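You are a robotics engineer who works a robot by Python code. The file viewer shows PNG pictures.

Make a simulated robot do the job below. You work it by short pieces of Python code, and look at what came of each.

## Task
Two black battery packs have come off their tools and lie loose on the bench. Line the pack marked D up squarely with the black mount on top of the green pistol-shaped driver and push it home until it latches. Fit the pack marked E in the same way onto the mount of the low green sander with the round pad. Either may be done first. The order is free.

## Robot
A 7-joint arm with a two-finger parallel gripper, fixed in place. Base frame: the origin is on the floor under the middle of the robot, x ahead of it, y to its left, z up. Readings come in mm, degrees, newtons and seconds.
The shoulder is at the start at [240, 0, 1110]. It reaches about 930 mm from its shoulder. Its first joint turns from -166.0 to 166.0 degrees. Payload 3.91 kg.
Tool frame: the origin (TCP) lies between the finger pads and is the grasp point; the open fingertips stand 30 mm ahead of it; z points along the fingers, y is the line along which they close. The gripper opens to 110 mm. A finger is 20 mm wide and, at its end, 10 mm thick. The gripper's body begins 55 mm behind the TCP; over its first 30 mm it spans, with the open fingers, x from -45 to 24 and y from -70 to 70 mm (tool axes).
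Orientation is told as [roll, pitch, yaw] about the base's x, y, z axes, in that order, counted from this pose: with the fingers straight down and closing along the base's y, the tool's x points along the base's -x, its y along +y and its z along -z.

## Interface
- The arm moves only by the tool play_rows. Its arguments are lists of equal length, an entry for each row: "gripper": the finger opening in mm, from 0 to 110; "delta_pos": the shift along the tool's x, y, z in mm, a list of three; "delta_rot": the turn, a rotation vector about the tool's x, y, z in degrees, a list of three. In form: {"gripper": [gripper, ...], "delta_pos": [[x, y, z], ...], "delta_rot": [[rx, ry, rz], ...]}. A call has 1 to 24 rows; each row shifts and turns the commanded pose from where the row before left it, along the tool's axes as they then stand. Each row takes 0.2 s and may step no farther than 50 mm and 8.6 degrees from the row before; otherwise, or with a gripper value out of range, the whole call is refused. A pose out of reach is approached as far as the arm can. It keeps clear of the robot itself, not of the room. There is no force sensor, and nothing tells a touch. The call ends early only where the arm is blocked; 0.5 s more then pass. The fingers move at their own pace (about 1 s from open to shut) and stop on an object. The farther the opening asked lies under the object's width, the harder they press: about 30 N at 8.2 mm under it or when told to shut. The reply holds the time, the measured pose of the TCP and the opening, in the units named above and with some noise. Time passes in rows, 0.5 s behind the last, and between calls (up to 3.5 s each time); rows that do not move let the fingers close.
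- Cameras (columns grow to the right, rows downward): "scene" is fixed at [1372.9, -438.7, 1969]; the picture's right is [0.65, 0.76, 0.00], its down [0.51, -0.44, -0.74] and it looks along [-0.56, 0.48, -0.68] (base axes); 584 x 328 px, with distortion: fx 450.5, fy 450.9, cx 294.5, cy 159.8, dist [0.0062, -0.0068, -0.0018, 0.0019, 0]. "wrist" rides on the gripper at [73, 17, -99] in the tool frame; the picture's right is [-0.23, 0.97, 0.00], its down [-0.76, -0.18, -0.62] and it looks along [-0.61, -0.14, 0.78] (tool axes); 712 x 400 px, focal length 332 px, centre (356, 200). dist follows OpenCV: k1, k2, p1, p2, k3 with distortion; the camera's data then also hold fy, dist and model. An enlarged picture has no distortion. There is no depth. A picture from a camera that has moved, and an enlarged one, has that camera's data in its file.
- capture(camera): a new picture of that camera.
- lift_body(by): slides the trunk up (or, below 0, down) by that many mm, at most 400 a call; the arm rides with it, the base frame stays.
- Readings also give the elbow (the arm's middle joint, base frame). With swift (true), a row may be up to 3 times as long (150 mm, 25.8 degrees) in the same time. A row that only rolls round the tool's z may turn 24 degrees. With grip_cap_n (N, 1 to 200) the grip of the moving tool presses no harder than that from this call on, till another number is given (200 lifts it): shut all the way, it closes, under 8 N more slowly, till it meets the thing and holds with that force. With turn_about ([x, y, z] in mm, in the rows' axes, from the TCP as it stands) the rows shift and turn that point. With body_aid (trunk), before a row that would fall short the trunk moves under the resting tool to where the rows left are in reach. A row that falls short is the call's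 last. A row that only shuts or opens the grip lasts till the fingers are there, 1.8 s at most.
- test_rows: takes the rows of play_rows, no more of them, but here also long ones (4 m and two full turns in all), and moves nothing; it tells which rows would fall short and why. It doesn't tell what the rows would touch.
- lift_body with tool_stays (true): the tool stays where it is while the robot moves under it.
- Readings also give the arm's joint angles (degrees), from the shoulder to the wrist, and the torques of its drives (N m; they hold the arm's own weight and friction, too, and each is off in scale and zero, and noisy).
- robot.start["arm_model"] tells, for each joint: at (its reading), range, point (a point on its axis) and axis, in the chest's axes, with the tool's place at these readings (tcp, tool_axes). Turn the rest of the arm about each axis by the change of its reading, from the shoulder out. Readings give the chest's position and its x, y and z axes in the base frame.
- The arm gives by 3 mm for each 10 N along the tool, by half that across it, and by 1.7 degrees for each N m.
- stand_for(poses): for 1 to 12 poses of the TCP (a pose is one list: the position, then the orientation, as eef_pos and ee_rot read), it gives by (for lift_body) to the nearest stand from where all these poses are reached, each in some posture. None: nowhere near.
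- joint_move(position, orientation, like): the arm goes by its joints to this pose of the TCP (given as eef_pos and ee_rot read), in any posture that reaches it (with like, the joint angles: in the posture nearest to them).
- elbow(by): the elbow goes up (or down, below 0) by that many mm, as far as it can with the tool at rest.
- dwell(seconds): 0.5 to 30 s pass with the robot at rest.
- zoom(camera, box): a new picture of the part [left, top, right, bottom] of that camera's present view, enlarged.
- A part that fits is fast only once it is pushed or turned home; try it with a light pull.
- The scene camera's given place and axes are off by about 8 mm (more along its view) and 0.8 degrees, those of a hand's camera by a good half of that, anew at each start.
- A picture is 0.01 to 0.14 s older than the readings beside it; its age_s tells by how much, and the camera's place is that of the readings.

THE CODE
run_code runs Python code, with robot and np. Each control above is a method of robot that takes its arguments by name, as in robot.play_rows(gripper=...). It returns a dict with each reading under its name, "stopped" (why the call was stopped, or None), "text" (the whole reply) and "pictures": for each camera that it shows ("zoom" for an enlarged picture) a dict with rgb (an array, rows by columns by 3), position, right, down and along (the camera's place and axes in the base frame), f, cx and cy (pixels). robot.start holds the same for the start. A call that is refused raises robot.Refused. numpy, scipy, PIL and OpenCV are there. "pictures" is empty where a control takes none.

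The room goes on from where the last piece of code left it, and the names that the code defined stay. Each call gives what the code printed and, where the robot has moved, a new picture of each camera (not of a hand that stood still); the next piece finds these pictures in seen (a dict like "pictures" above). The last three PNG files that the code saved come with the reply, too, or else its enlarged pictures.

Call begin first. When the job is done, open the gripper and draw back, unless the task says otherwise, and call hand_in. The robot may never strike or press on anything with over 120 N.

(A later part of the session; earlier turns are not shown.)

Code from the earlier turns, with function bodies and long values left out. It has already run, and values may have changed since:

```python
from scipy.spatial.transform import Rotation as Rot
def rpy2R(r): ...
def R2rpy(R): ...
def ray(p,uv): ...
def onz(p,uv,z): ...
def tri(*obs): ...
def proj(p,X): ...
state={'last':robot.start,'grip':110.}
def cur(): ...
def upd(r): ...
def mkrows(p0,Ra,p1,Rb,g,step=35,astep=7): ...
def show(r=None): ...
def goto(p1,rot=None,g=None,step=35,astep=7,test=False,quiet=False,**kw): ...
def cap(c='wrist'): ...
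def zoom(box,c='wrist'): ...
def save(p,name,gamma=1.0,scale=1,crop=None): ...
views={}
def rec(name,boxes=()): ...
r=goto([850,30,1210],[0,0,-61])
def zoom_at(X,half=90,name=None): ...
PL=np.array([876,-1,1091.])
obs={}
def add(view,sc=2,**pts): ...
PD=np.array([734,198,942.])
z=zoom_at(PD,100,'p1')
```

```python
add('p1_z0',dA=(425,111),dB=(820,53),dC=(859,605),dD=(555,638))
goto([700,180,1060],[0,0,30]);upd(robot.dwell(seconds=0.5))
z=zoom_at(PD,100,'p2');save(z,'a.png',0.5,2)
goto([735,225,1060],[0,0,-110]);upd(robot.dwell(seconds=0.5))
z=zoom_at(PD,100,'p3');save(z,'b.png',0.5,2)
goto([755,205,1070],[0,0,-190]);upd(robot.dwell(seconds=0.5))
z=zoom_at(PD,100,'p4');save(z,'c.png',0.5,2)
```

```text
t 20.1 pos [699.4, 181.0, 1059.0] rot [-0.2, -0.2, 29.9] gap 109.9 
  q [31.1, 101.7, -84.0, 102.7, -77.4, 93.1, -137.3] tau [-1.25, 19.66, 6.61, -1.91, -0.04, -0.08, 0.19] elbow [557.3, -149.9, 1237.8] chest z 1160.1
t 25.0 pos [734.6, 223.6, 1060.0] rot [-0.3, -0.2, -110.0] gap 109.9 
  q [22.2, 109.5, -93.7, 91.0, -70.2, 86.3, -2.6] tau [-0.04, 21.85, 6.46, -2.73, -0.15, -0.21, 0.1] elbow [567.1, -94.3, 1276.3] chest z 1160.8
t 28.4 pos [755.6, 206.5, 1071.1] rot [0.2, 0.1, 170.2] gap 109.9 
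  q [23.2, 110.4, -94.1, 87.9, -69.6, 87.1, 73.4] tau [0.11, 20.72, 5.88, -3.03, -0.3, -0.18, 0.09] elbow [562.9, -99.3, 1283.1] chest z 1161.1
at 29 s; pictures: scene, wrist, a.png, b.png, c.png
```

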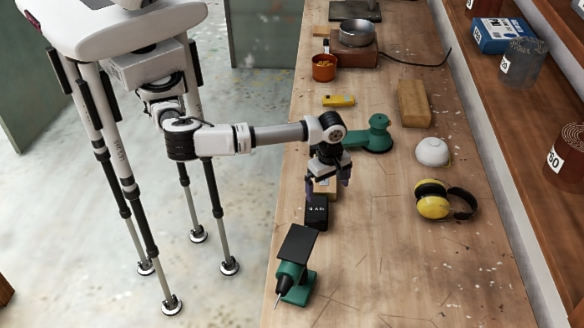

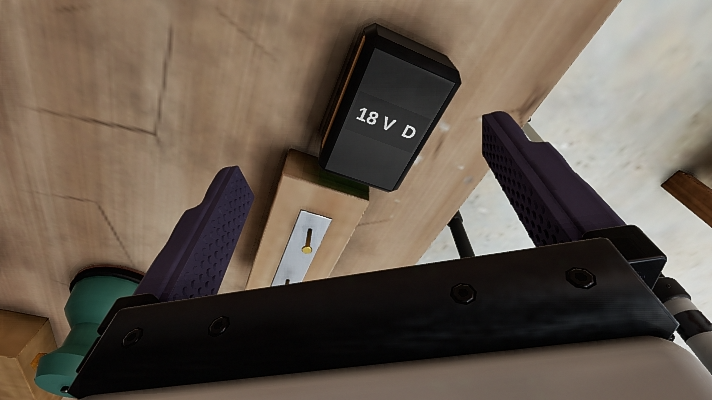

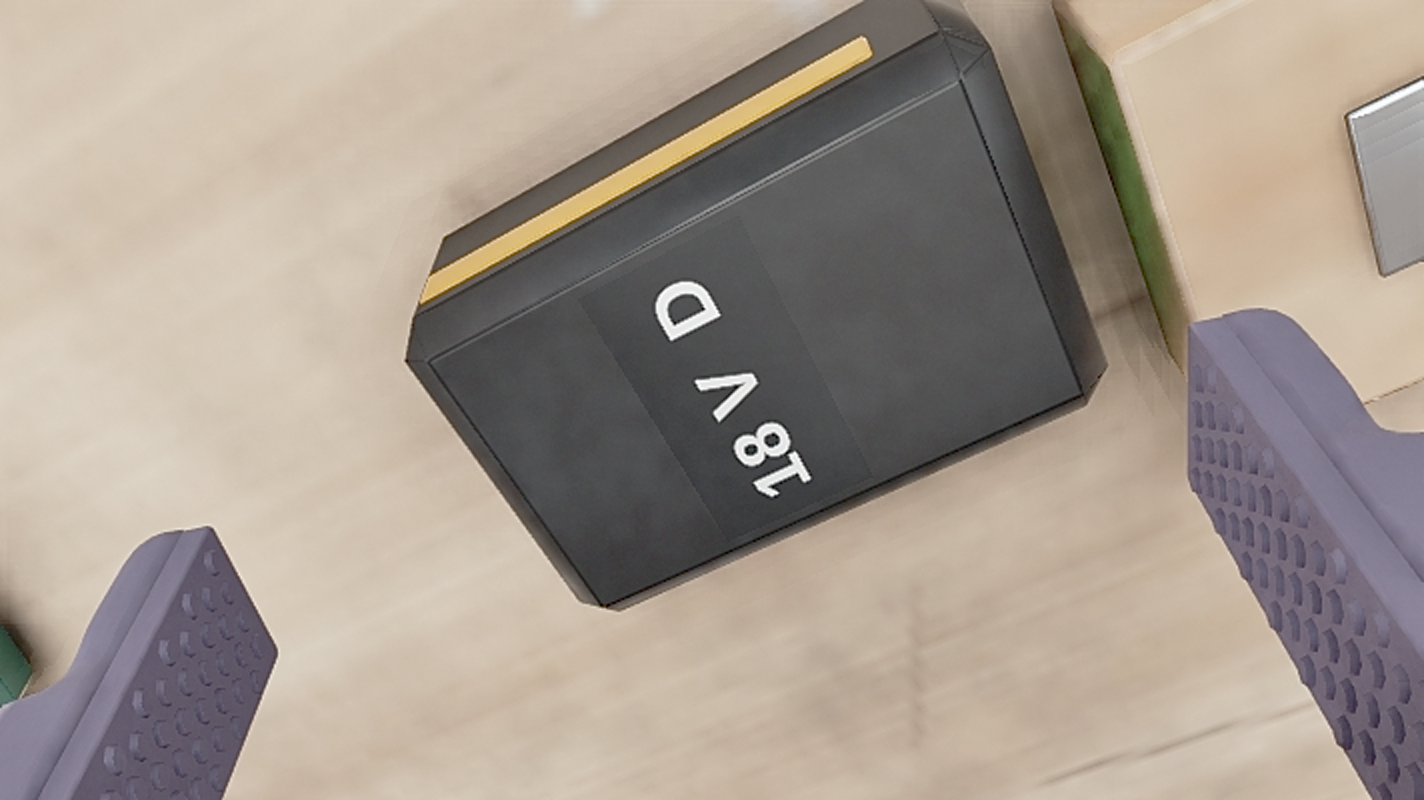

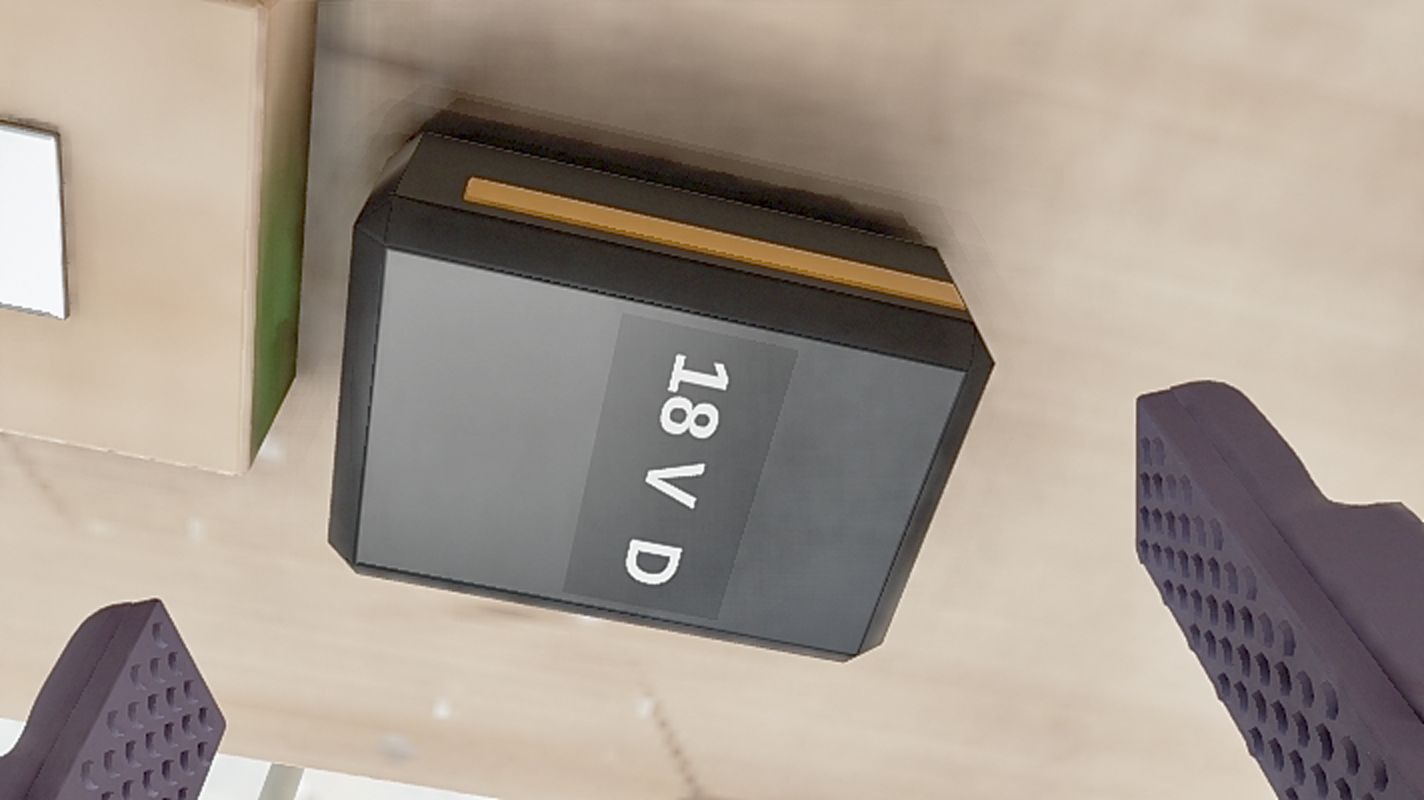

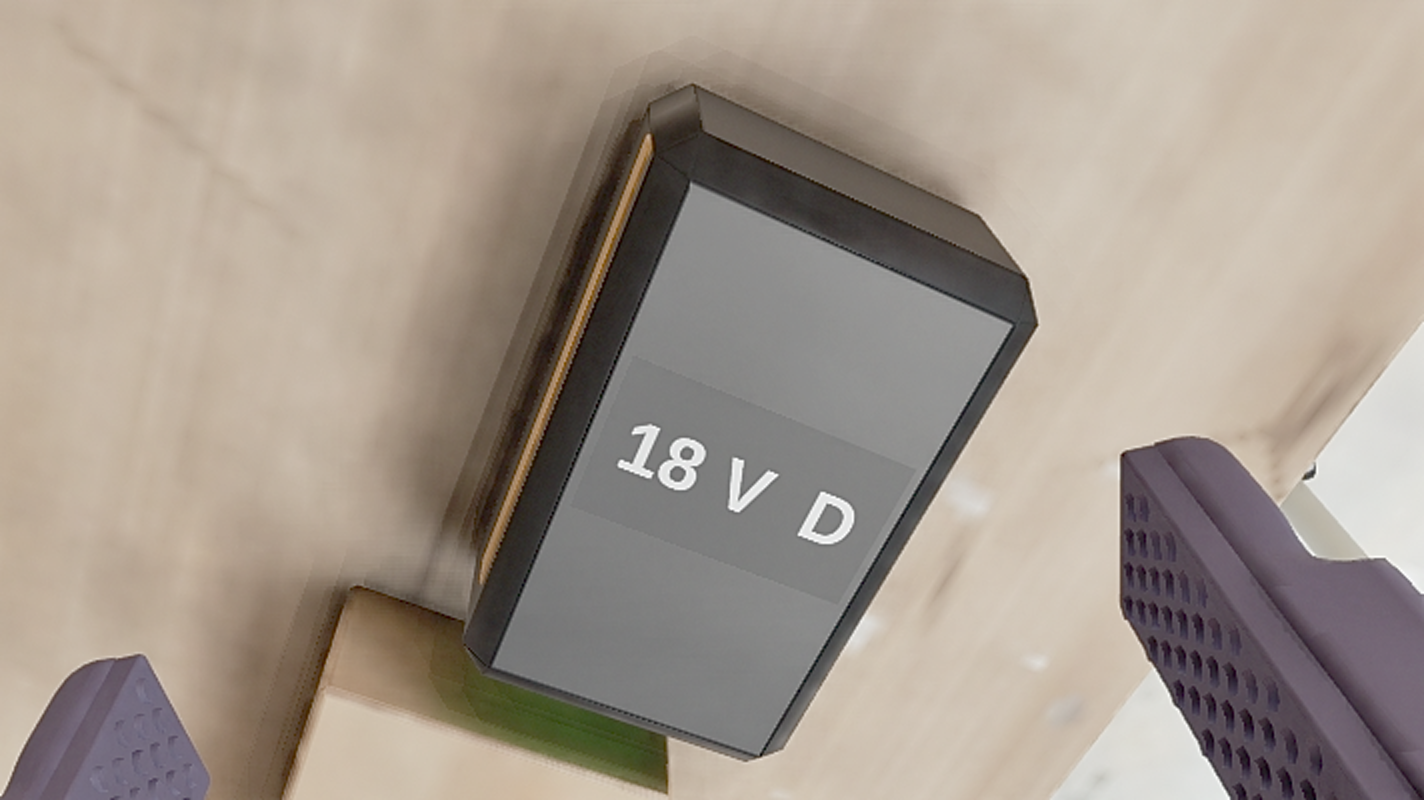

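```python
add('p2_z0',dA=(961,80),dB=(1082,396),dC=(603,604),dD=(430,360))
add('p3_z0',dB=(386,249),dA=(356,562),dC=(965,371),dD=(851,654))
add('p4_z0',dC=(692,182),dD=(1013,323),dA=(760,755),dB=(492,668))
for k in obs: print(k,tri(*[(views[v],uv) for v,uv in obs[k]]))
goto([650,330,1150],[0,0,-110])
goto([500,440,1120],[0,0,-40]);upd(robot.dwell(seconds=0.5))
PE=np.array([508,427,942.])
z=zoom_at(PE,100,'e1');save(z,'a.png',0.5,2)
```

```text
plA (array([ 813.95,   25.17, 1101.24]), array([2.59, 2.64, 2.8 ]))
plB (array([ 874.49,   58.  , 1097.35]), array([1.81, 1.37, 0.88]))
plC (array([ 924.06,  -32.07, 1099.2 ]), array([1.55, 1.15, 0.57]))
plD (array([ 864.42,  -63.07, 1102.57]), array([2.23, 1.63, 2.58, 1.62]))
dA (array([668.61, 213.55, 957.28]), array([1.25, 1.17, 0.57, 0.24]))
dB (array([708.31, 253.04, 958.29]), array([0.87, 0.88, 0.49, 0.17]))
dC (array([773.24, 187.74, 957.2 ]), array([0.99, 0.91, 0.34, 0.27]))
dD (array([733.37, 148.29, 956.93]), array([1.35, 0.94, 0.79, 0.28]))
t 31.7 pos [651.2, 330.3, 1148.8] rot [0.2, 0.2, -110.4] gap 109.9 
  q [9.3, 111.2, -82.2, 89.5, -68.9, 97.3, 13.5] tau [-0.4, 19.64, 6.56, -3.02, -0.25, -0.12, 0.15] elbow [573.5, -18.1, 1296.2] chest z 1161.1
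t 34.3 pos [499.9, 439.4, 1120.7] rot [-0.1, -0.1, -40.0] gap 109.9 
  q [-9.5, 106.2, -80.0, 95.3, -72.8, 98.2, -32.6] tau [-1.03, 19.43, 6.6, -2.58, -0.19, -0.15, 0.16] elbow [572.0, 92.5, 1266.6] chest z 1161.1
at 35 s; pictures: scene, wrist, a.png
```

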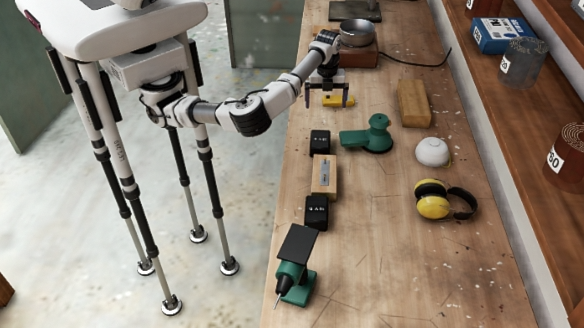

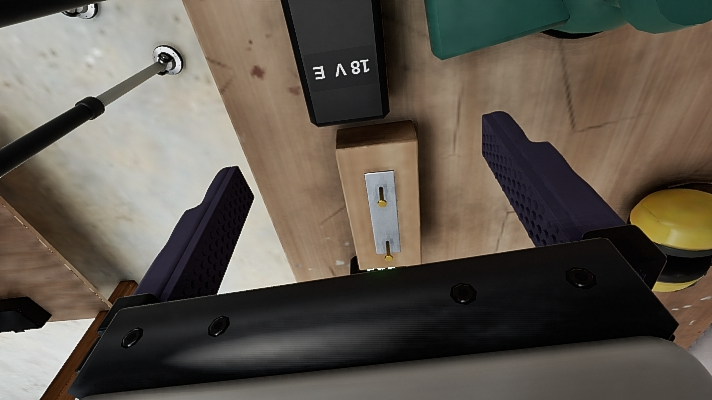

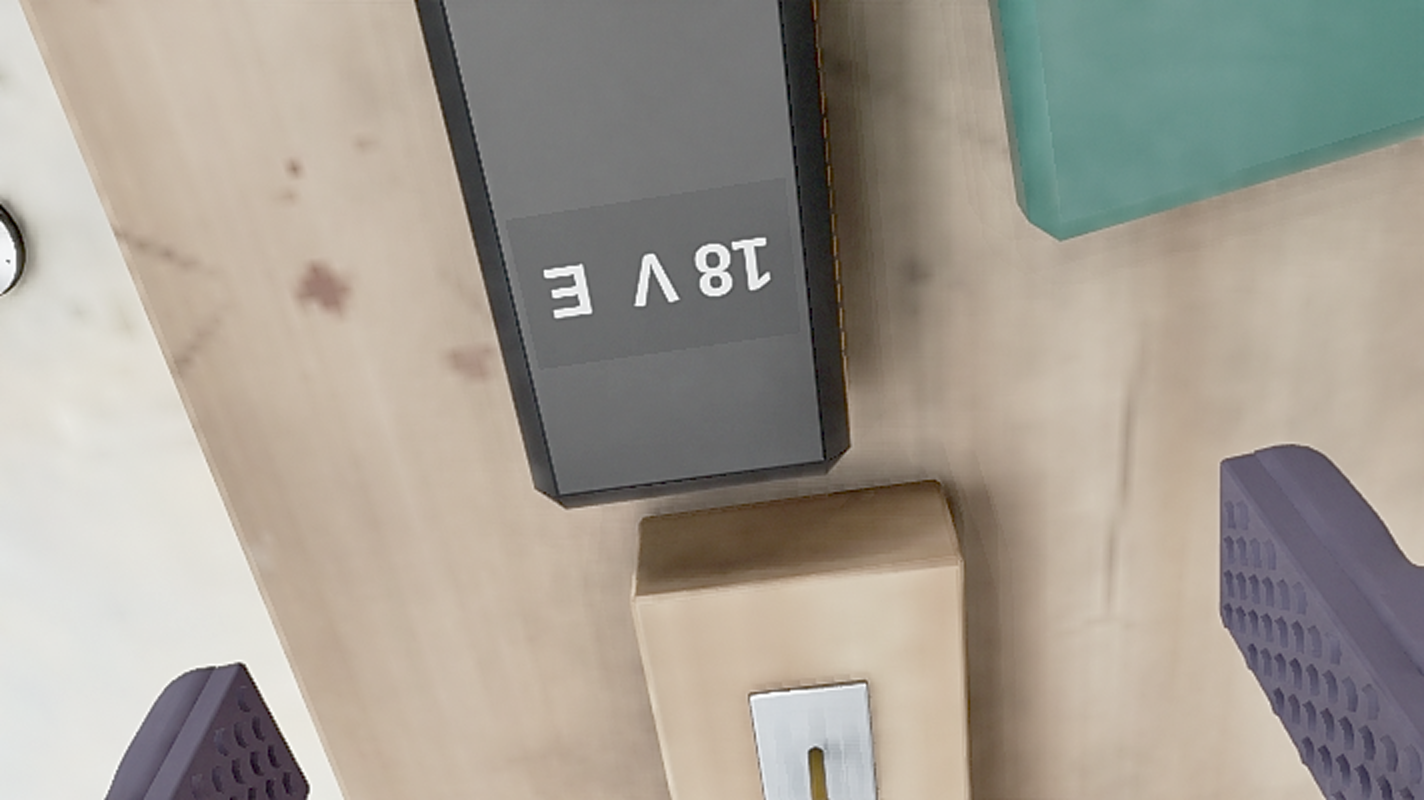

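```python
add('e1_z0',eC=(823,460),eD=(556,495))
PE=np.array([505,420,957.])
goto([470,465,1080],[0,0,-40]);upd(robot.dwell(seconds=0.5))
z=zoom_at(PE,100,'e2');save(z,'a.png',0.5,2)
goto([470,410,1090],[0,0,45]);upd(robot.dwell(seconds=0.5))
z=zoom_at(PE,100,'e3');save(z,'b.png',0.5,2)
PS=np.array([590,510,960.])
z=zoom_at(PS,80,'e3s');save(z,'c.png',0.7,2)
```

```text
t 35.7 pos [469.7, 464.9, 1080.5] rot [0.1, 0.2, -39.8] gap 109.9 
  q [-14.2, 103.7, -83.9, 96.1, -75.7, 94.4, -28.6] tau [-0.37, 19.92, 6.74, -1.95, -0.25, -0.14, 0.18] elbow [571.8, 118.1, 1249.7] chest z 1161.1
t 39.3 pos [468.0, 411.2, 1090.3] rot [0.3, -0.2, 45.2] gap 109.9 
  q [-6.4, 100.7, -77.6, 106.0, -76.2, 98.4, -110.4] tau [-0.77, 18.61, 6.47, -1.66, -0.14, -0.06, 0.18] elbow [586.8, 72.7, 1231.8] chest z 1158.2
at 40 s; pictures: scene, wrist, a.png, b.png, c.png
```

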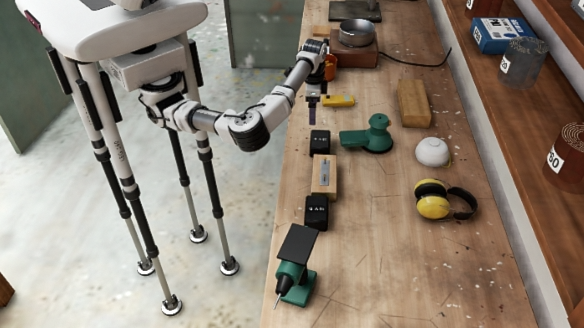

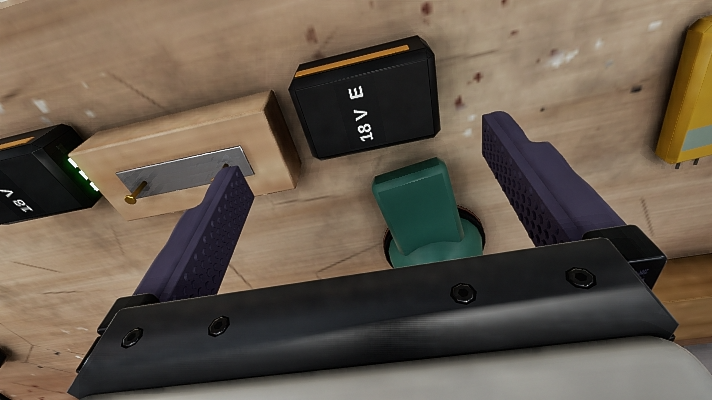

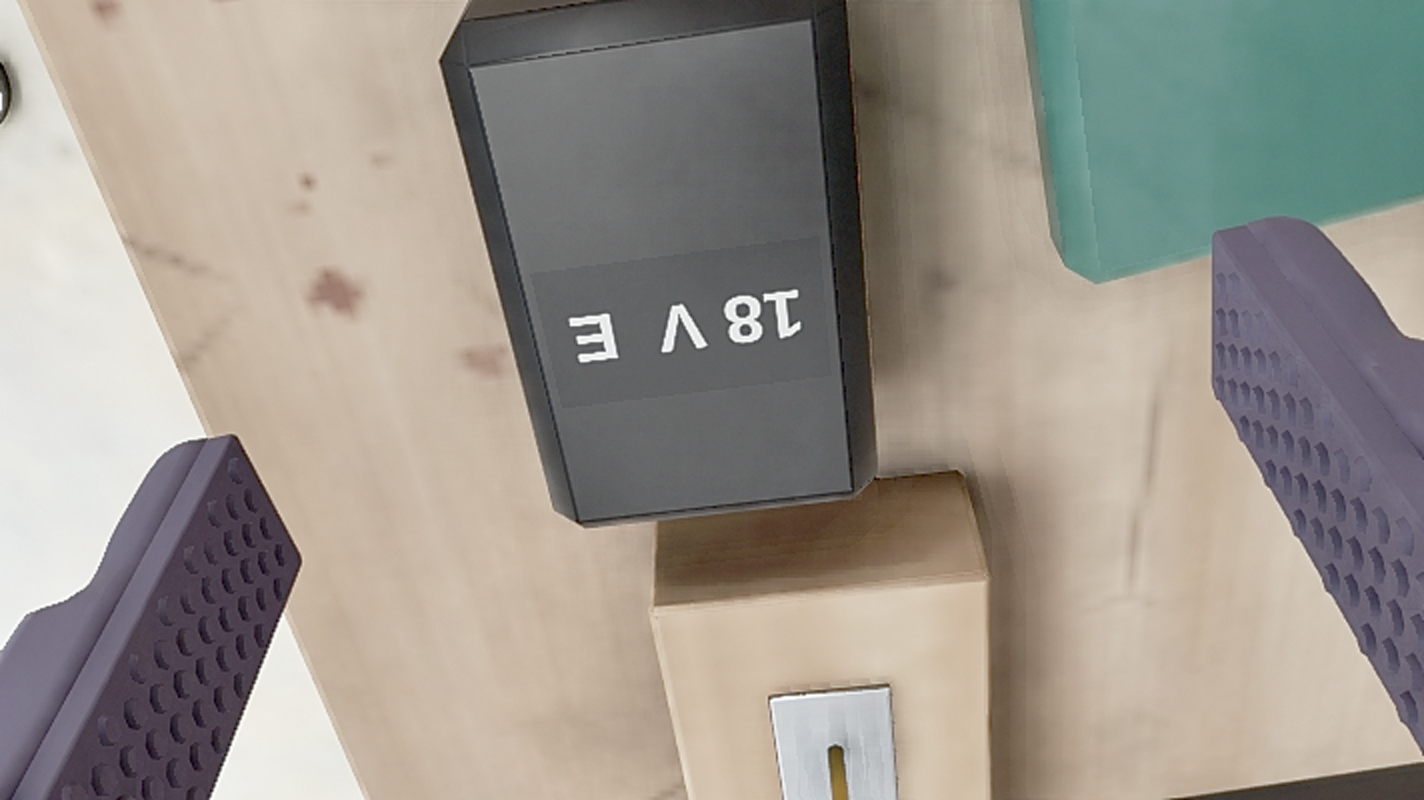

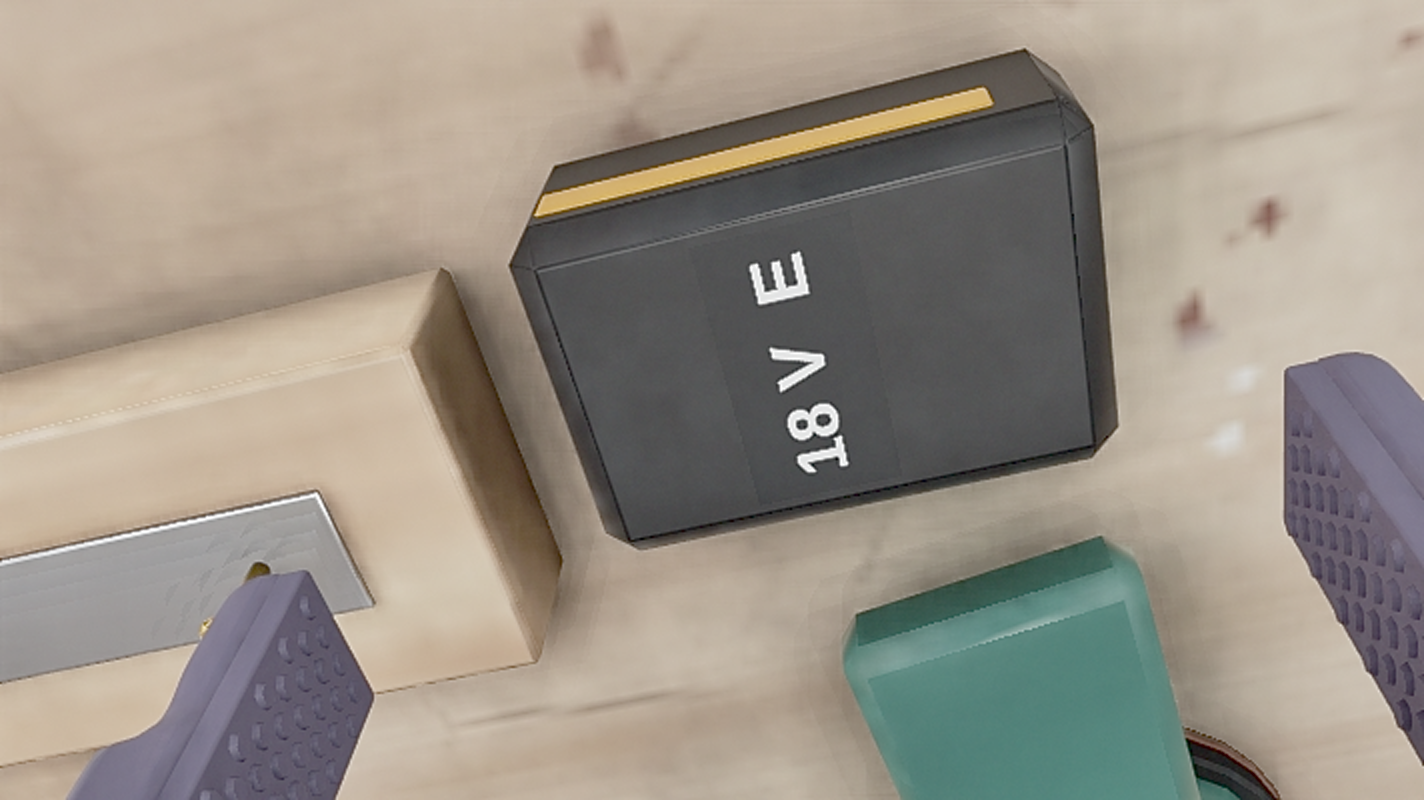

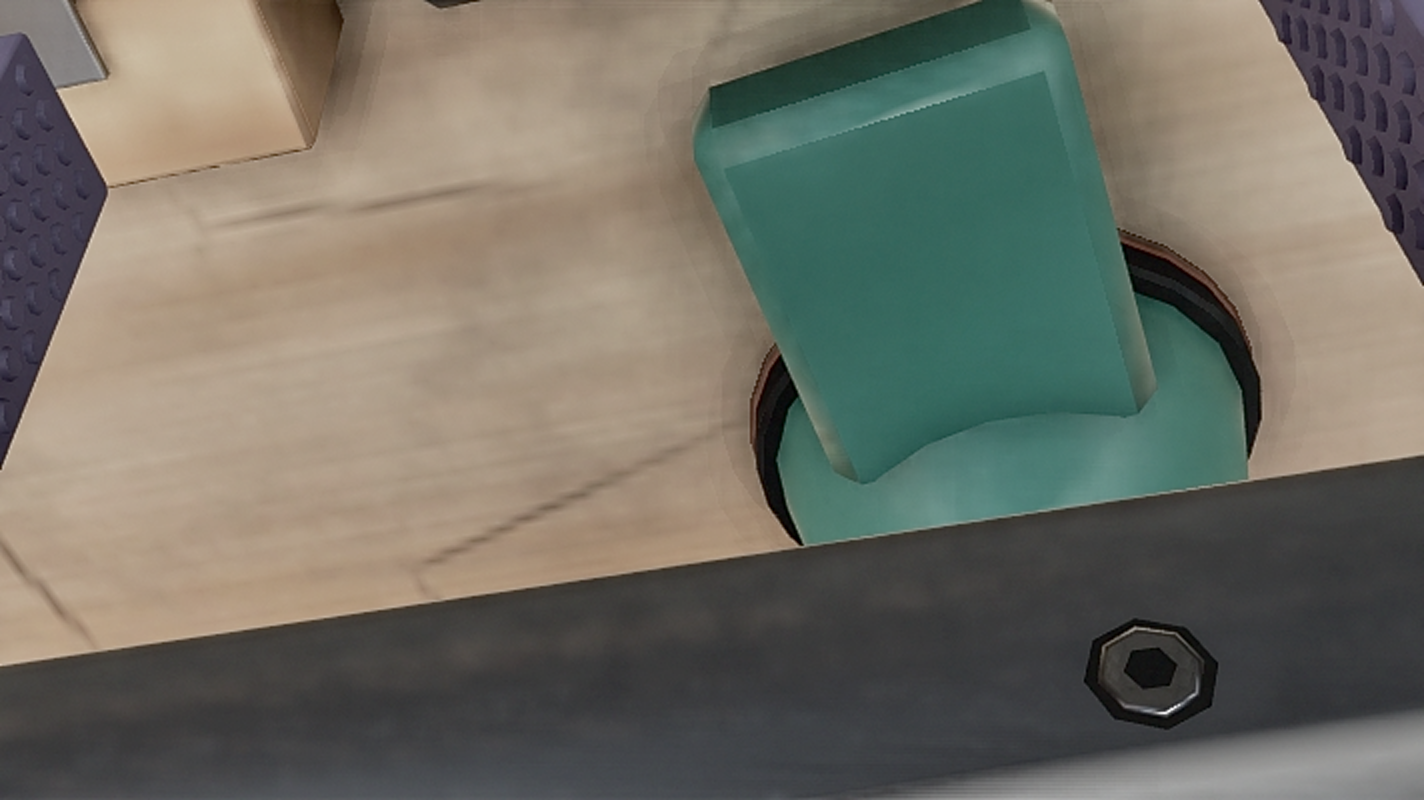

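```python
add('e2_z0',eA=(471,68),eB=(812,19),eC=(851,491),eD=(579,520))
add('e3_z0',eA=(1064,146),eB=(1092,446),eC=(630,541),eD=(537,270))
add('e3_z0',sA=(1125,601),sB=(868,679))
add('e3s_z0',sA=(1045,71),sB=(726,169),sC=(862,483),sD=(1138,413))
goto([545,480,1120],[0,0,45]);upd(robot.dwell(seconds=0.5))
PS=np.array([570,510,965.])
z=zoom_at(PS,110,'s1');save(z,'a.png',0.7,2)
goto([530,530,1120],[0,0,-40]);upd(robot.dwell(seconds=0.5))
z=zoom_at(PS,110,'s2');save(z,'b.png',0.7,2)
goto([570,460,1120],[0,0,-130],test=True)
goto([570,460,1120],[0,0,120],test=True)
```

```text
t 40.9 pos [546.5, 478.8, 1119.3] rot [-0.1, 0.5, 44.8] gap 109.9 
  q [-15.8, 102.9, -80.0, 80.7, -78.4, 102.1, -125.9] tau [0.1, 23.59, 6.41, -0.78, -0.18, -0.16, 0.22] elbow [568.6, 128.2, 1245.2] chest z 1158.2
t 44.5 pos [529.9, 530.4, 1118.7] rot [-0.3, 0.1, -40.1] gap 109.9 
  q [-24.5, 106.8, -87.0, 70.7, -74.7, 98.3, -43.2] tau [-1.17, 24.0, 5.66, -2.25, -0.3, -0.19, 0.12] elbow [540.9, 176.4, 1263.8] chest z 1158.2
every row is in reach
would fall short: row 16, 17, 18, 19 (row 16: joint 7 at its end (1 is at the shoulder); short by 2.0 mm and 5.0 degrees; another posture of the arm reaches the last pose; with body_aid the robot looks for a place from which the rows are in reach)
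at 45 s; pictures: scene, wrist, a.png, b.png
```

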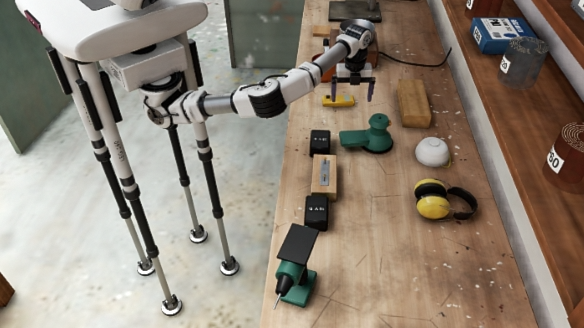

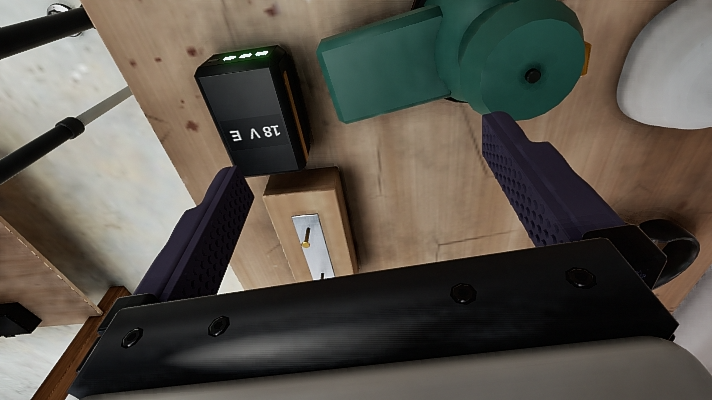

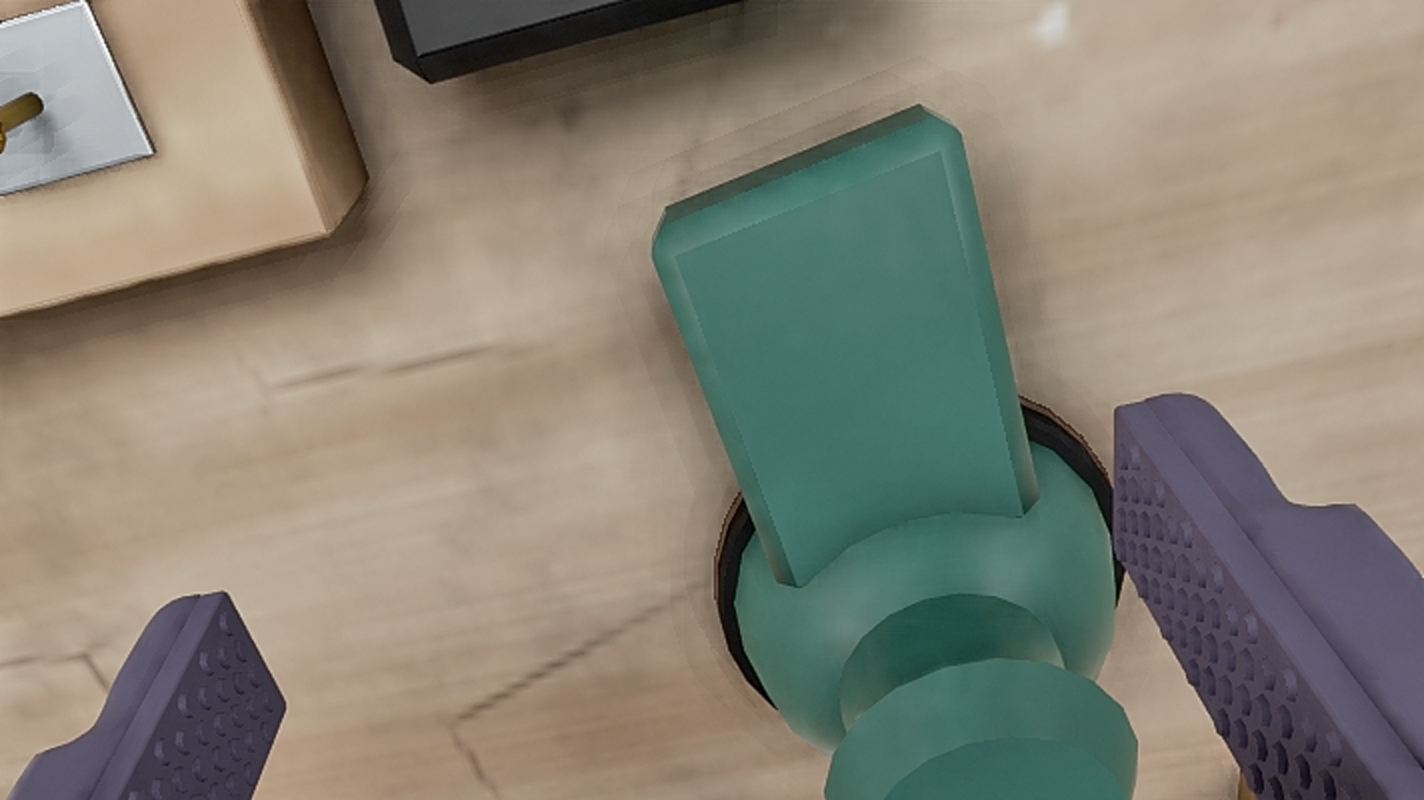

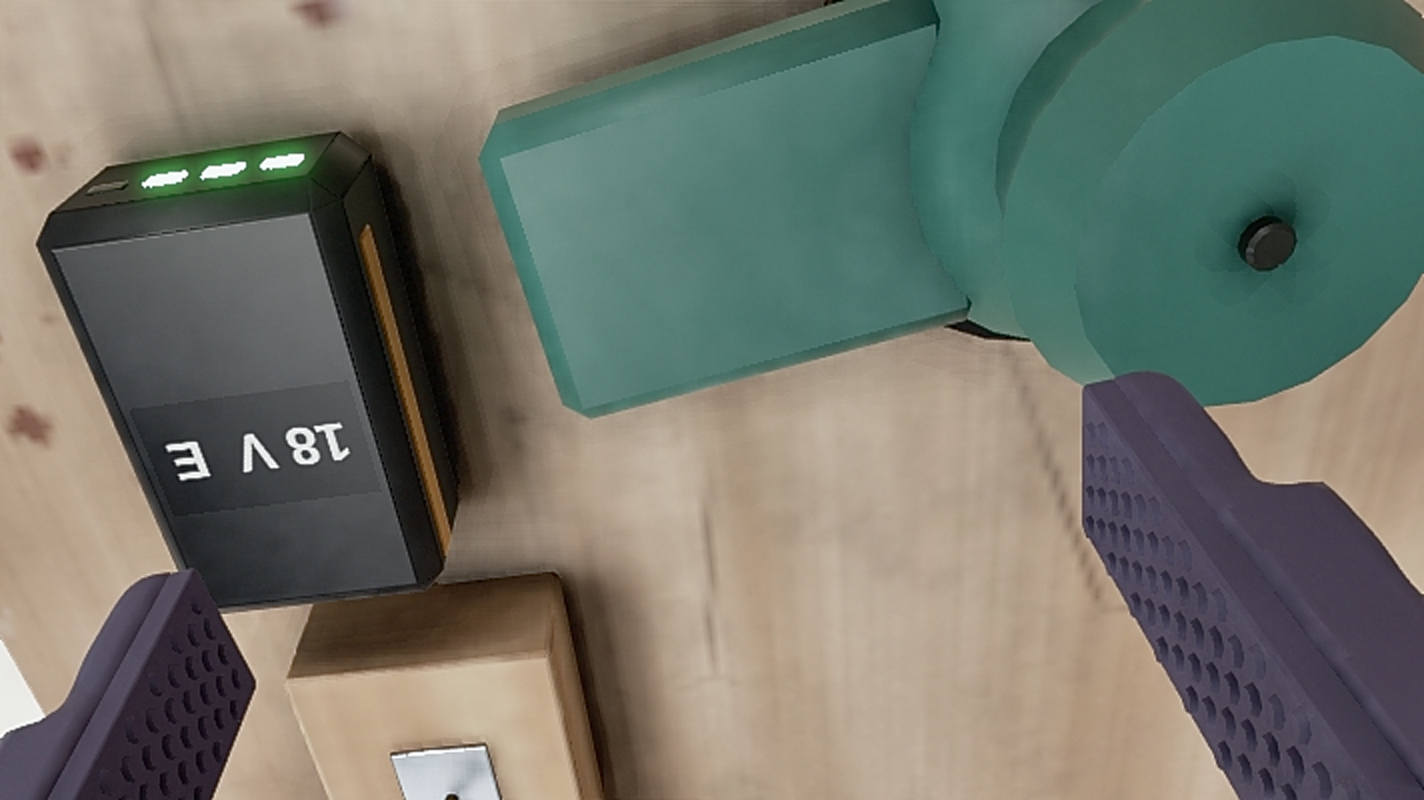

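```python
add('s1_z0',sA=(941,151),sB=(676,256),sC=(797,586),sD=(1024,515),eC=(417,55))
add('s2_z0',sA=(501,159),sB=(586,405),sD=(936,25),sC=(969,308),eA=(53,250),eB=(309,213),eC=(416,583))
goto([570,490,1130],[0,0,-130])
goto([590,470,1130],[0,0,-205]);upd(robot.dwell(seconds=0.5))
z=zoom_at(PS,110,'s3');save(z,'a.png',0.7,2)
for k in obs: print(k,tri(*[(views[v],uv) for v,uv in obs[k]]))
```

```text
t 48.1 pos [568.6, 490.6, 1131.0] rot [0.1, 0.0, -130.0] gap 109.9 
  q [-17.1, 112.9, -92.2, 74.1, -67.4, 94.1, 41.6] tau [-0.78, 23.63, 5.97, -3.62, -0.25, -0.06, 0.07] elbow [549.2, 130.0, 1294.1] chest z 1158.2
t 50.7 pos [591.4, 469.0, 1130.3] rot [-0.2, 0.1, 155.0] gap 109.9 
  q [-13.3, 113.0, -92.3, 76.0, -67.3, 93.3, 114.5] tau [-0.56, 23.55, 6.09, -2.71, -0.15, -0.16, 0.15] elbow [554.0, 111.6, 1299.4] chest z 1161.2
plA (array([ 813.95,   25.17, 1101.24]), array([2.59, 2.64, 2.8 ]))
plB (array([ 874.49,   58.  , 1097.35]), array([1.81, 1.37, 0.88]))
plC (array([ 924.06,  -32.07, 1099.2 ]), array([1.55, 1.15, 0.57]))
plD (array([ 864.42,  -63.07, 1102.57]), array([2.23, 1.63, 2.58, 1.62]))
dA (array([668.61, 213.55, 957.28]), array([1.25, 1.17, 0.57, 0.24]))
dB (array([708.31, 253.04, 958.29]), array([0.87, 0.88, 0.49, 0.17]))
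dC (array([773.24, 187.74, 957.2 ]), array([0.99, 0.91, 0.34, 0.27]))
dD (array([733.37, 148.29, 956.93]), array([1.35, 0.94, 0.79, 0.28]))
eC (array([542.57, 420.92, 955.32]), array([2.93, 2.16, 1.47, 3.76, 1.38]))
eD (array([500.58, 379.71, 956.61]), array([2.28, 0.98, 1.34]))
eA (array([435.46, 446.61, 953.33]), array([1.16, 1.11, 1.5 ]))
eB (array([476.21, 487.08, 953.23]), array([1.44, 1.11, 1.55]))
sA (array([503.54, 521.7 , 947.88]), array([1.32, 1.38, 2.66, 2.07]))
sB (array([551.01, 486.74, 946.72]), array([1.12, 1.13, 2.34, 1.75]))
sC (array([605.56, 558.63, 948.85]), array([2.13, 1.8 , 1.66]))
sD (array([558.41, 594.06, 949.21]), array([2.14, 2.16, 1.52]))
at 51 s; pictures: scene, wrist, a.png
```

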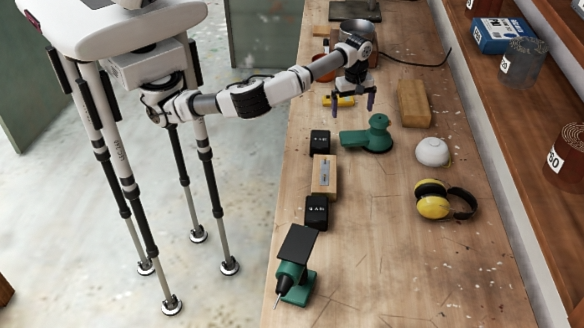

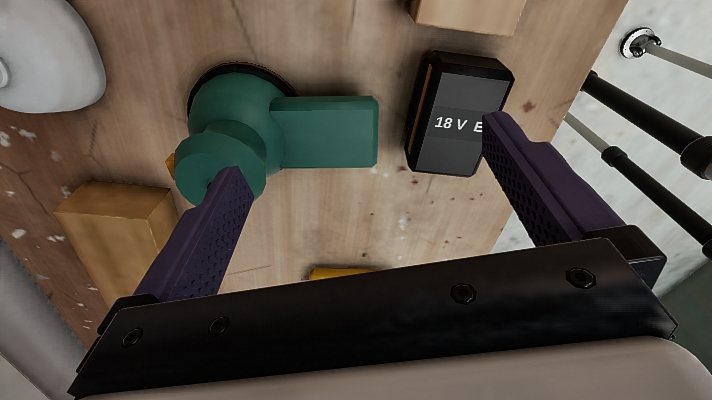

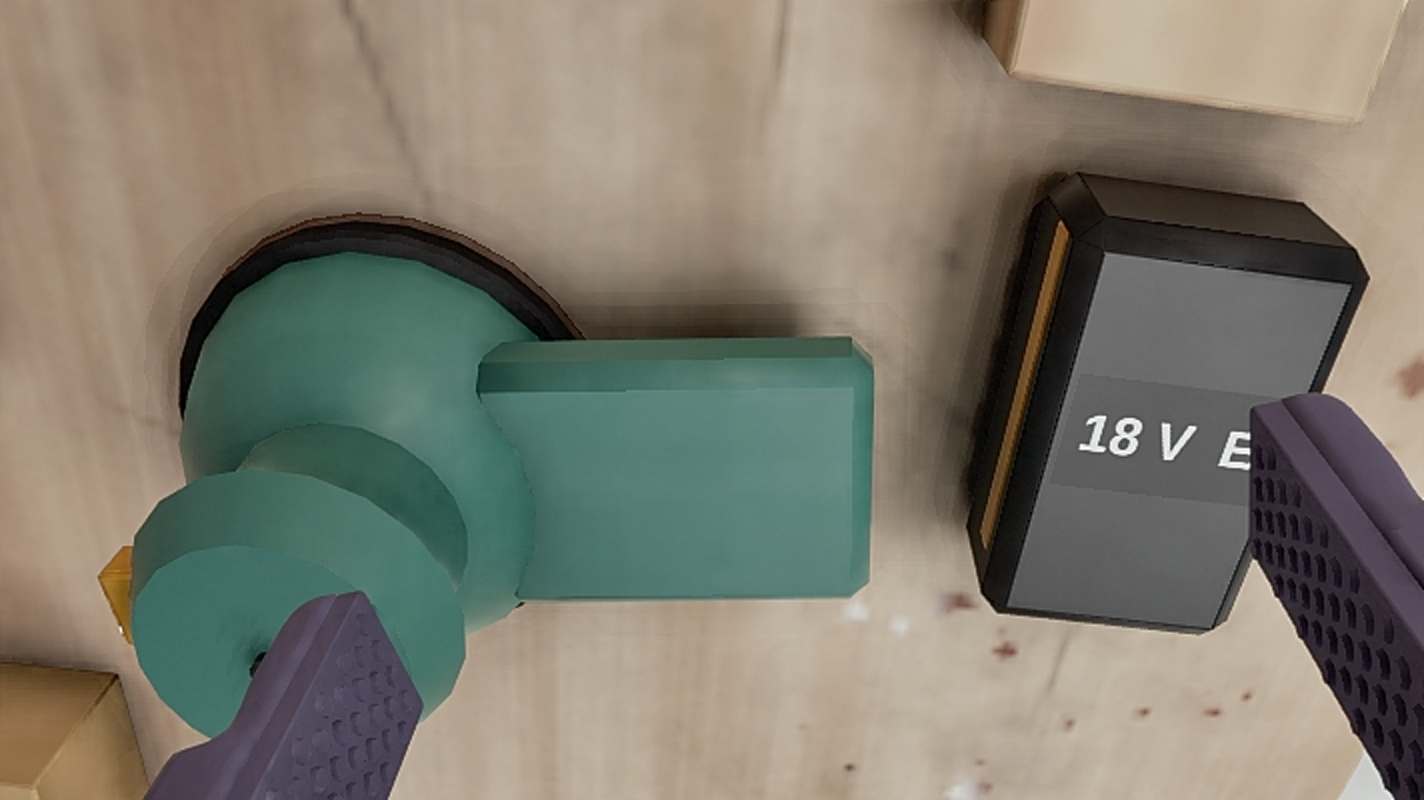

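```python
add('s3_z0',sB=(851,387),sA=(851,590),sC=(480,394),eC=(1104,253),eD=(1349,285),eB=(1007,606),eA=(1203,627))
add('s2_z0',st1=(28,425),st2=(28,155),st3=(317,10));add('e1_z0',st1=(322,287));add('e2_z0',st1=(335,291),st2=(104,7));add('e3_z0',st1=(602,47),st2=(1190,315),st4=(1269,215));add('s3_z0',st3=(957,601),st5=(1005,650))
add('p1_z0',w1=(134,197),w2=(277,423));add('p3_z0',w1=(98,527),w2=(646,706));
obs['w1']=obs['w1'][:1]
for k in ('st3','st2','st4','st5','w1'): obs.pop(k)
Ms=[];Ts=[]
for n,p in views.items():
    if n.endswith('z0'):
        R=rpy2R(p['reading']['ee_rot']);C=np.stack([p['right'],p['down'],p['along']],1)
        t=R.T@(p['position']-np.array(p['reading']['eef_pos']))
        print(n,t,Rot.from_matrix(R.T@C).as_rotvec(degrees=True));Ms.append(R.T@C);Ts.append(t)
```

```text
W2_z0 [ 74.19  18.61 -97.04] [-27.33 -34.56  98.83]
d1_z0 [ 73.96  18.18 -98.34] [-27.39 -34.63  98.6 ]
d2_z0 [ 75.42  13.85 -99.06] [-27.64 -34.5   98.48]
d3_z0 [  73.5    17.02 -100.13] [-27.4  -34.51  98.71]
p1_z0 [ 74.97  17.99 -98.11] [-27.49 -34.63  98.88]
p2_z0 [ 72.89  17.28 -99.59] [-27.5  -34.44  98.76]
p3_z0 [ 75.85  17.02 -98.85] [-27.54 -34.47  98.94]
p4_z0 [ 73.72  15.77 -98.22] [-27.36 -34.6   98.79]
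e1_z0 [ 74.    16.94 -99.49] [-27.34 -34.45  98.75]
e2_z0 [ 75.25  16.99 -99.15] [-27.31 -34.43  98.84]
e3_z0 [ 73.23  16.75 -98.37] [-27.39 -34.5   98.82]
e3s_z0 [ 73.23  16.75 -98.37] [-27.39 -34.5   98.82]
s1_z0 [ 72.83  19.5  -98.44] [-27.3  -34.48  98.75]
s2_z0 [ 74.72  17.7  -99.36] [-27.4  -34.5   98.76]
s3_z0 [ 72.89  16.12 -98.5 ] [-27.47 -34.5   98.71]
at 51 s; pictures: none, as the robot has not moved
```

```python
E=[];C=[];Q=[];T=[]
for i in range(8):
    r=upd(robot.dwell(seconds=0.5));p=cap()
    E.append(r['eef_pos']+r['ee_rot']);C.append(list(p['position'])+list(np.array(p['along'])*57.3));Q.append(r['joint angles']);T.append(r['joint torques'])
print(np.array(E));print(np.array(C));print(np.array(Q));print(np.array(T))
print(np.std(E,0),np.std(C,0),np.std(T,0))
```

```text
[[ 591.5  469.1 1130.1   -0.1    0.1  155.2]
 [ 591.5  469.  1130.1   -0.1    0.1  155.2]
 [ 591.5  469.  1130.1   -0.1    0.1  155.2]
 [ 591.5  469.1 1130.1   -0.1    0.1  155.2]
 [ 591.5  469.1 1130.1   -0.1    0.1  155.2]
 [ 591.5  469.  1130.1   -0.1    0.1  155.2]
 [ 591.5  469.1 1130.1   -0.1    0.1  155.2]
 [ 591.5  469.1 1130.1   -0.1    0.1  155.2]]
[[ 650.6   423.6  1228.7   -28.09   21.97  -44.84]
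 [ 650.6   423.6  1228.7   -28.09   21.97  -44.84]
 [ 650.6   423.6  1228.7   -28.09   21.97  -44.84]
 [ 650.6   423.6  1228.7   -28.09   21.97  -44.84]
 [ 650.6   423.6  1228.7   -28.09   21.97  -44.84]
 [ 650.6   423.6  1228.7   -28.09   21.97  -44.84]
 [ 650.6   423.6  1228.7   -28.09   21.97  -44.84]
 [ 650.6   423.6  1228.7   -28.09   21.97  -44.84]]
[[-13.3 112.9 -92.3  75.9 -67.3  93.3 114.3]
 [-13.3 112.9 -92.3  75.9 -67.3  93.3 114.3]
 [-13.3 112.9 -92.3  75.9 -67.3  93.3 114.3]
 [-13.3 112.9 -92.3  75.9 -67.3  93.3 114.3]
 [-13.3 112.9 -92.3  75.9 -67.3  93.3 114.3]
 [-13.3 112.9 -92.3  75.9 -67.3  93.3 114.3]
 [-13.3 112.9 -92.3  75.9 -67.3  93.3 114.3]
 [-13.3 112.9 -92.3  75.9 -67.3  93.3 114.3]]
[[-0.18 22.74  6.11 -3.47 -0.18 -0.08  0.12]
 [-0.52 23.08  6.07 -3.56 -0.19 -0.13  0.13]
 [-0.71 22.84  5.81 -3.6  -0.23 -0.13  0.14]
 [-0.54 23.23  6.12 -3.58 -0.22 -0.06  0.11]
 [-0.34 23.09  5.95 -3.32 -0.17 -0.15  0.13]
 [-0.56 23.12  5.56 -3.33 -0.25 -0.14  0.15]
 [-0.7  23.19  5.98 -3.42 -0.22 -0.09  0.15]
 [-0.47 23.11  5.92 -3.42 -0.23 -0.13  0.16]]
[0.   0.05 0.   0.   0.   0.  ] [0. 0. 0. 0. 0. 0.] [0.17 0.16 0.17 0.1  0.03 0.03 0.02]
at 55 s; pictures: scene, wrist
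```

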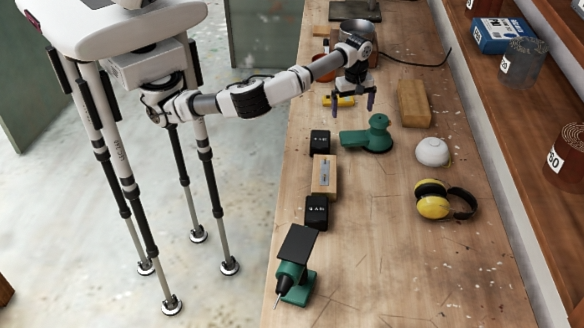

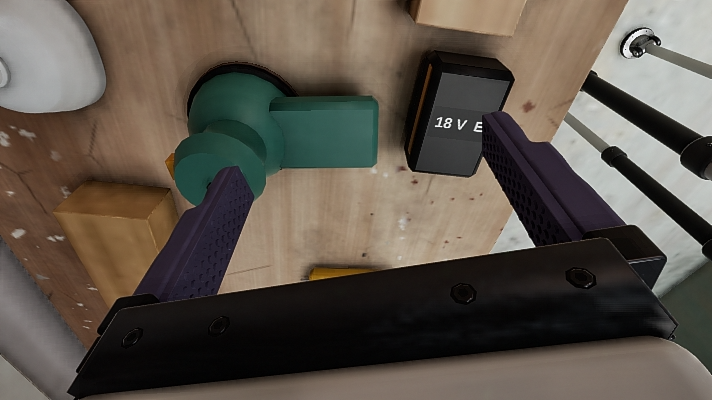

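```python
from scipy.optimize import least_squares
Mtc=Rot.from_matrix(np.array(Ms)).mean().as_matrix();Ttc=np.mean(Ts,0);print(Mtc,Ttc)
def campose(p):
    C=np.stack([p['right'],p['down'],p['along']],1).astype(float)
    U,_,Vt=np.linalg.svd(C);return np.array(p['position'],float),U@Vt
def corr(p,h,dv=None):
    o,C=campose(p)
    o2=o+C@h[:3];C2=C@Rot.from_rotvec(h[3:6],degrees=True).as_matrix()
    if dv is not None:
        o2=o2+dv[:3];C2=Rot.from_rotvec(dv[3:],degrees=True).as_matrix()@C2
    q=dict(p);q['position']=o2;q['right'],q['down'],q['along']=C2.T
    if len(h)>6: q['f']=p['f']*(1+h[6])
    return q
def BA(sp=0.3,sr=0.05,usef=False,verbose=True):
    keys=[k for k in obs if len(obs[k])>1]
    vn=sorted({v for k in keys for v,_ in obs[k]})
    X0=np.array([tri(*[(views[v],uv) for v,uv in obs[k]])[0] for k in keys])
    def unpack(x): return x[:7],x[7:7+6*len(vn)].reshape(-1,6),x[7+6*len(vn):].reshape(-1,3)
    def res(x):
        h,dv,X=unpack(x);cs={v:corr(views[v],h,dv[i]) for i,v in enumerate(vn)}
        r=[]
        for k,P in zip(keys,X):
            for v,uv in obs[k]: r.extend((proj(cs[v],P)[0]-uv)/(0.7 if k[:2] not in('st','w2') else 1.5))
        return np.concatenate([r,(dv[:,:3]/sp).ravel(),(dv[:,3:]/sr).ravel(),h[:3]/4,h[3:6]/0.5,[h[6]/(0.01 if usef else 1e-6)]])
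    s=least_squares(res,np.concatenate([np.zeros(7+6*len(vn)),X0.ravel()]),loss='soft_l1',x_scale='jac')
    h,dv,X=unpack(s.x)
    cov=np.linalg.pinv(s.jac.T@s.jac)
    no=2*sum(len(obs[k]) for k in keys)
    if verbose:
        print('h',h,'+-',np.sqrt(np.diag(cov))[:7],'f',h[6]*100,'cost',s.cost,'rms',np.sqrt(np.mean(s.fun[:no]**2)),'dv rms',dv.std(0))
    return h,dict(zip(keys,X)),dict(zip(vn,dv))
for sp,sr,uf in((0.05,0.01,False),(0.3,0.05,False),(1,0.15,False),(1,0.15,True)):
    h,P,DV=BA(sp,sr,uf)
    if sp>=0.3 and not uf:
        for k in P: print(k,P[k])
```

```text
[[-0.23 -0.76 -0.61]
 [ 0.97 -0.18 -0.14]
 [-0.   -0.62  0.78]] [ 74.04  17.1  -98.73]
h [-1.21 -7.14 -1.38 -0.    0.09 -0.12 -0.  ] +- [0.45 2.02 3.01 0.12 0.09 0.09 0.  ] f -1.408754653310402e-08 cost 145.2160276647856 rms 5.8428413716577925 dv rms [0.03 0.01 0.01 0.   0.   0.  ]
h [-1.4  -7.21 -0.65  0.03  0.13 -0.07 -0.  ] +- [0.72 2.5  3.36 0.14 0.16 0.16 0.  ] f -2.4858283380983926e-08 cost 118.9385378933067 rms 5.7340135525409 dv rms [0.22 0.18 0.09 0.02 0.02 0.01]
plA [ 812.43   27.39 1089.5 ]
plB [ 872.22   60.75 1087.83]
plC [ 924.17  -32.02 1088.36]
plD [ 864.67  -64.97 1089.03]
dA [664.71 214.07 940.6 ]
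dB [706.77 256.08 941.55]
dC [775.87 186.85 940.51]
dD [733.76 144.79 940.23]
eC [541.85 419.34 941.06]
eD [499.73 377.28 940.47]
eA [430.93 446.48 940.2 ]
eB [472.92 488.46 940.76]
sA [500.59 522.04 935.8 ]
sB [549.42 485.99 935.  ]
sC [605.68 560.51 935.84]
sD [557.06 597.23 935.92]
st1 [435.45 366.88 893.19]
w2 [671.53 123.2  889.4 ]
h [-1.57 -5.28 -1.9   0.09  0.14  0.09 -0.  ] +- [1.09 3.33 4.15 0.16 0.26 0.3  0.  ] f -1.4969303356291185e-08 cost 106.10373663289454 rms 5.635466104887046 dv rms [0.28 0.28 0.42 0.04 0.04 0.06]
plA [ 812.82   27.22 1092.24]
plB [ 872.26   60.44 1091.13]
plC [ 923.72  -31.98 1091.61]
plD [ 864.61  -64.87 1091.92]
dA [664.96 214.16 943.63]
dB [706.91 255.89 944.43]
dC [775.53 186.78 943.49]
dD [733.44 145.11 943.4 ]
eC [541.61 419.62 944.34]
eD [499.53 377.95 943.82]
eA [431.36 446.98 944.02]
eB [473.14 488.53 944.5 ]
sA [500.75 521.9  939.49]
sB [549.33 485.95 938.39]
sC [605.65 560.14 939.14]
sD [557.   596.54 939.74]
st1 [435.8  368.28 897.46]
w2 [671.49 123.38 891.98]
h [-1.54 -4.77 -1.55  0.07  0.12  0.11 -0.01] +- [1.08 3.24 3.97 0.16 0.26 0.3  0.01] f -0.6455719177563416 cost 105.63298143132988 rms 5.644030599092573 dv rms [0.29 0.29 0.39 0.04 0.04 0.06]
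at 55 s; pictures: none, as the robot has not moved
```

```python
def resid(h,P,DV,thr=1.5):
    for k in P:
        for v,uv in obs[k]:
            e=proj(corr(views[v],h,DV[v]),P[k])[0]-uv
            if np.linalg.norm(e)>thr: print(k,v,e)
h,P,DV=BA(0.3,0.05);resid(h,P,DV)
def toolcam(p,h=None):
    # camera expressed in the tool frame
    q=dict(p);q['position']=Ttc.copy();q['right'],q['down'],q['along']=Mtc.T
    return q if h is None else corr(q,h)
for hh in (np.zeros(7),h):
    q=toolcam(views['d1_z0'],hh)
    for uv,y in (((1181,308),55),((1180,485),55),((93,533),-55),((167,670),-55)):
        o,d=ray(q,(uv[0]/2-.25,uv[1]/2-.25));print(o+d*(y-o[1])/d[1], o+d*(30-o[2])/d[2])
zr=zoom([450,95,570,165]);save(zr,'a.png',0.6,2)
zl=zoom([180,150,300,220]);save(zl,'b.png',0.6,2)
```

```text
h [-1.4  -7.21 -0.65  0.03  0.13 -0.07 -0.  ] +- [0.72 2.5  3.36 0.14 0.16 0.16 0.  ] f -2.4858283380983926e-08 cost 118.9385378933067 rms 5.7340135525409 dv rms [0.22 0.18 0.09 0.02 0.02 0.01]
dD p3_z0 [ 2.07 -0.73]
eA s3_z0 [ 2.89 -0.11]
sA s3_z0 [-1.01  1.28]
st1 e2_z0 [1.47 1.78]
st1 e3_z0 [ 34.43 -94.89]
[ 5.14 55.   31.2 ] [ 5.78 54.65 30.  ]
[-14.54  55.    31.31] [-13.64  54.62  30.  ]
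[  5.35 -55.    31.15] [  5.96 -54.36  30.  ]
[-13.23 -55.    31.21] [-12.42 -54.33  30.  ]
[12.04 55.   34.11] [14.22 53.79 30.  ]
[-7.36 55.   34.06] [-4.6  53.81 30.  ]
[ 11.12 -55.    35.8 ] [ 14.2  -51.79  30.  ]
[ -7.59 -55.    35.95] [ -3.6  -51.72  30.  ]
at 55 s; pictures: a.png, b.png
```

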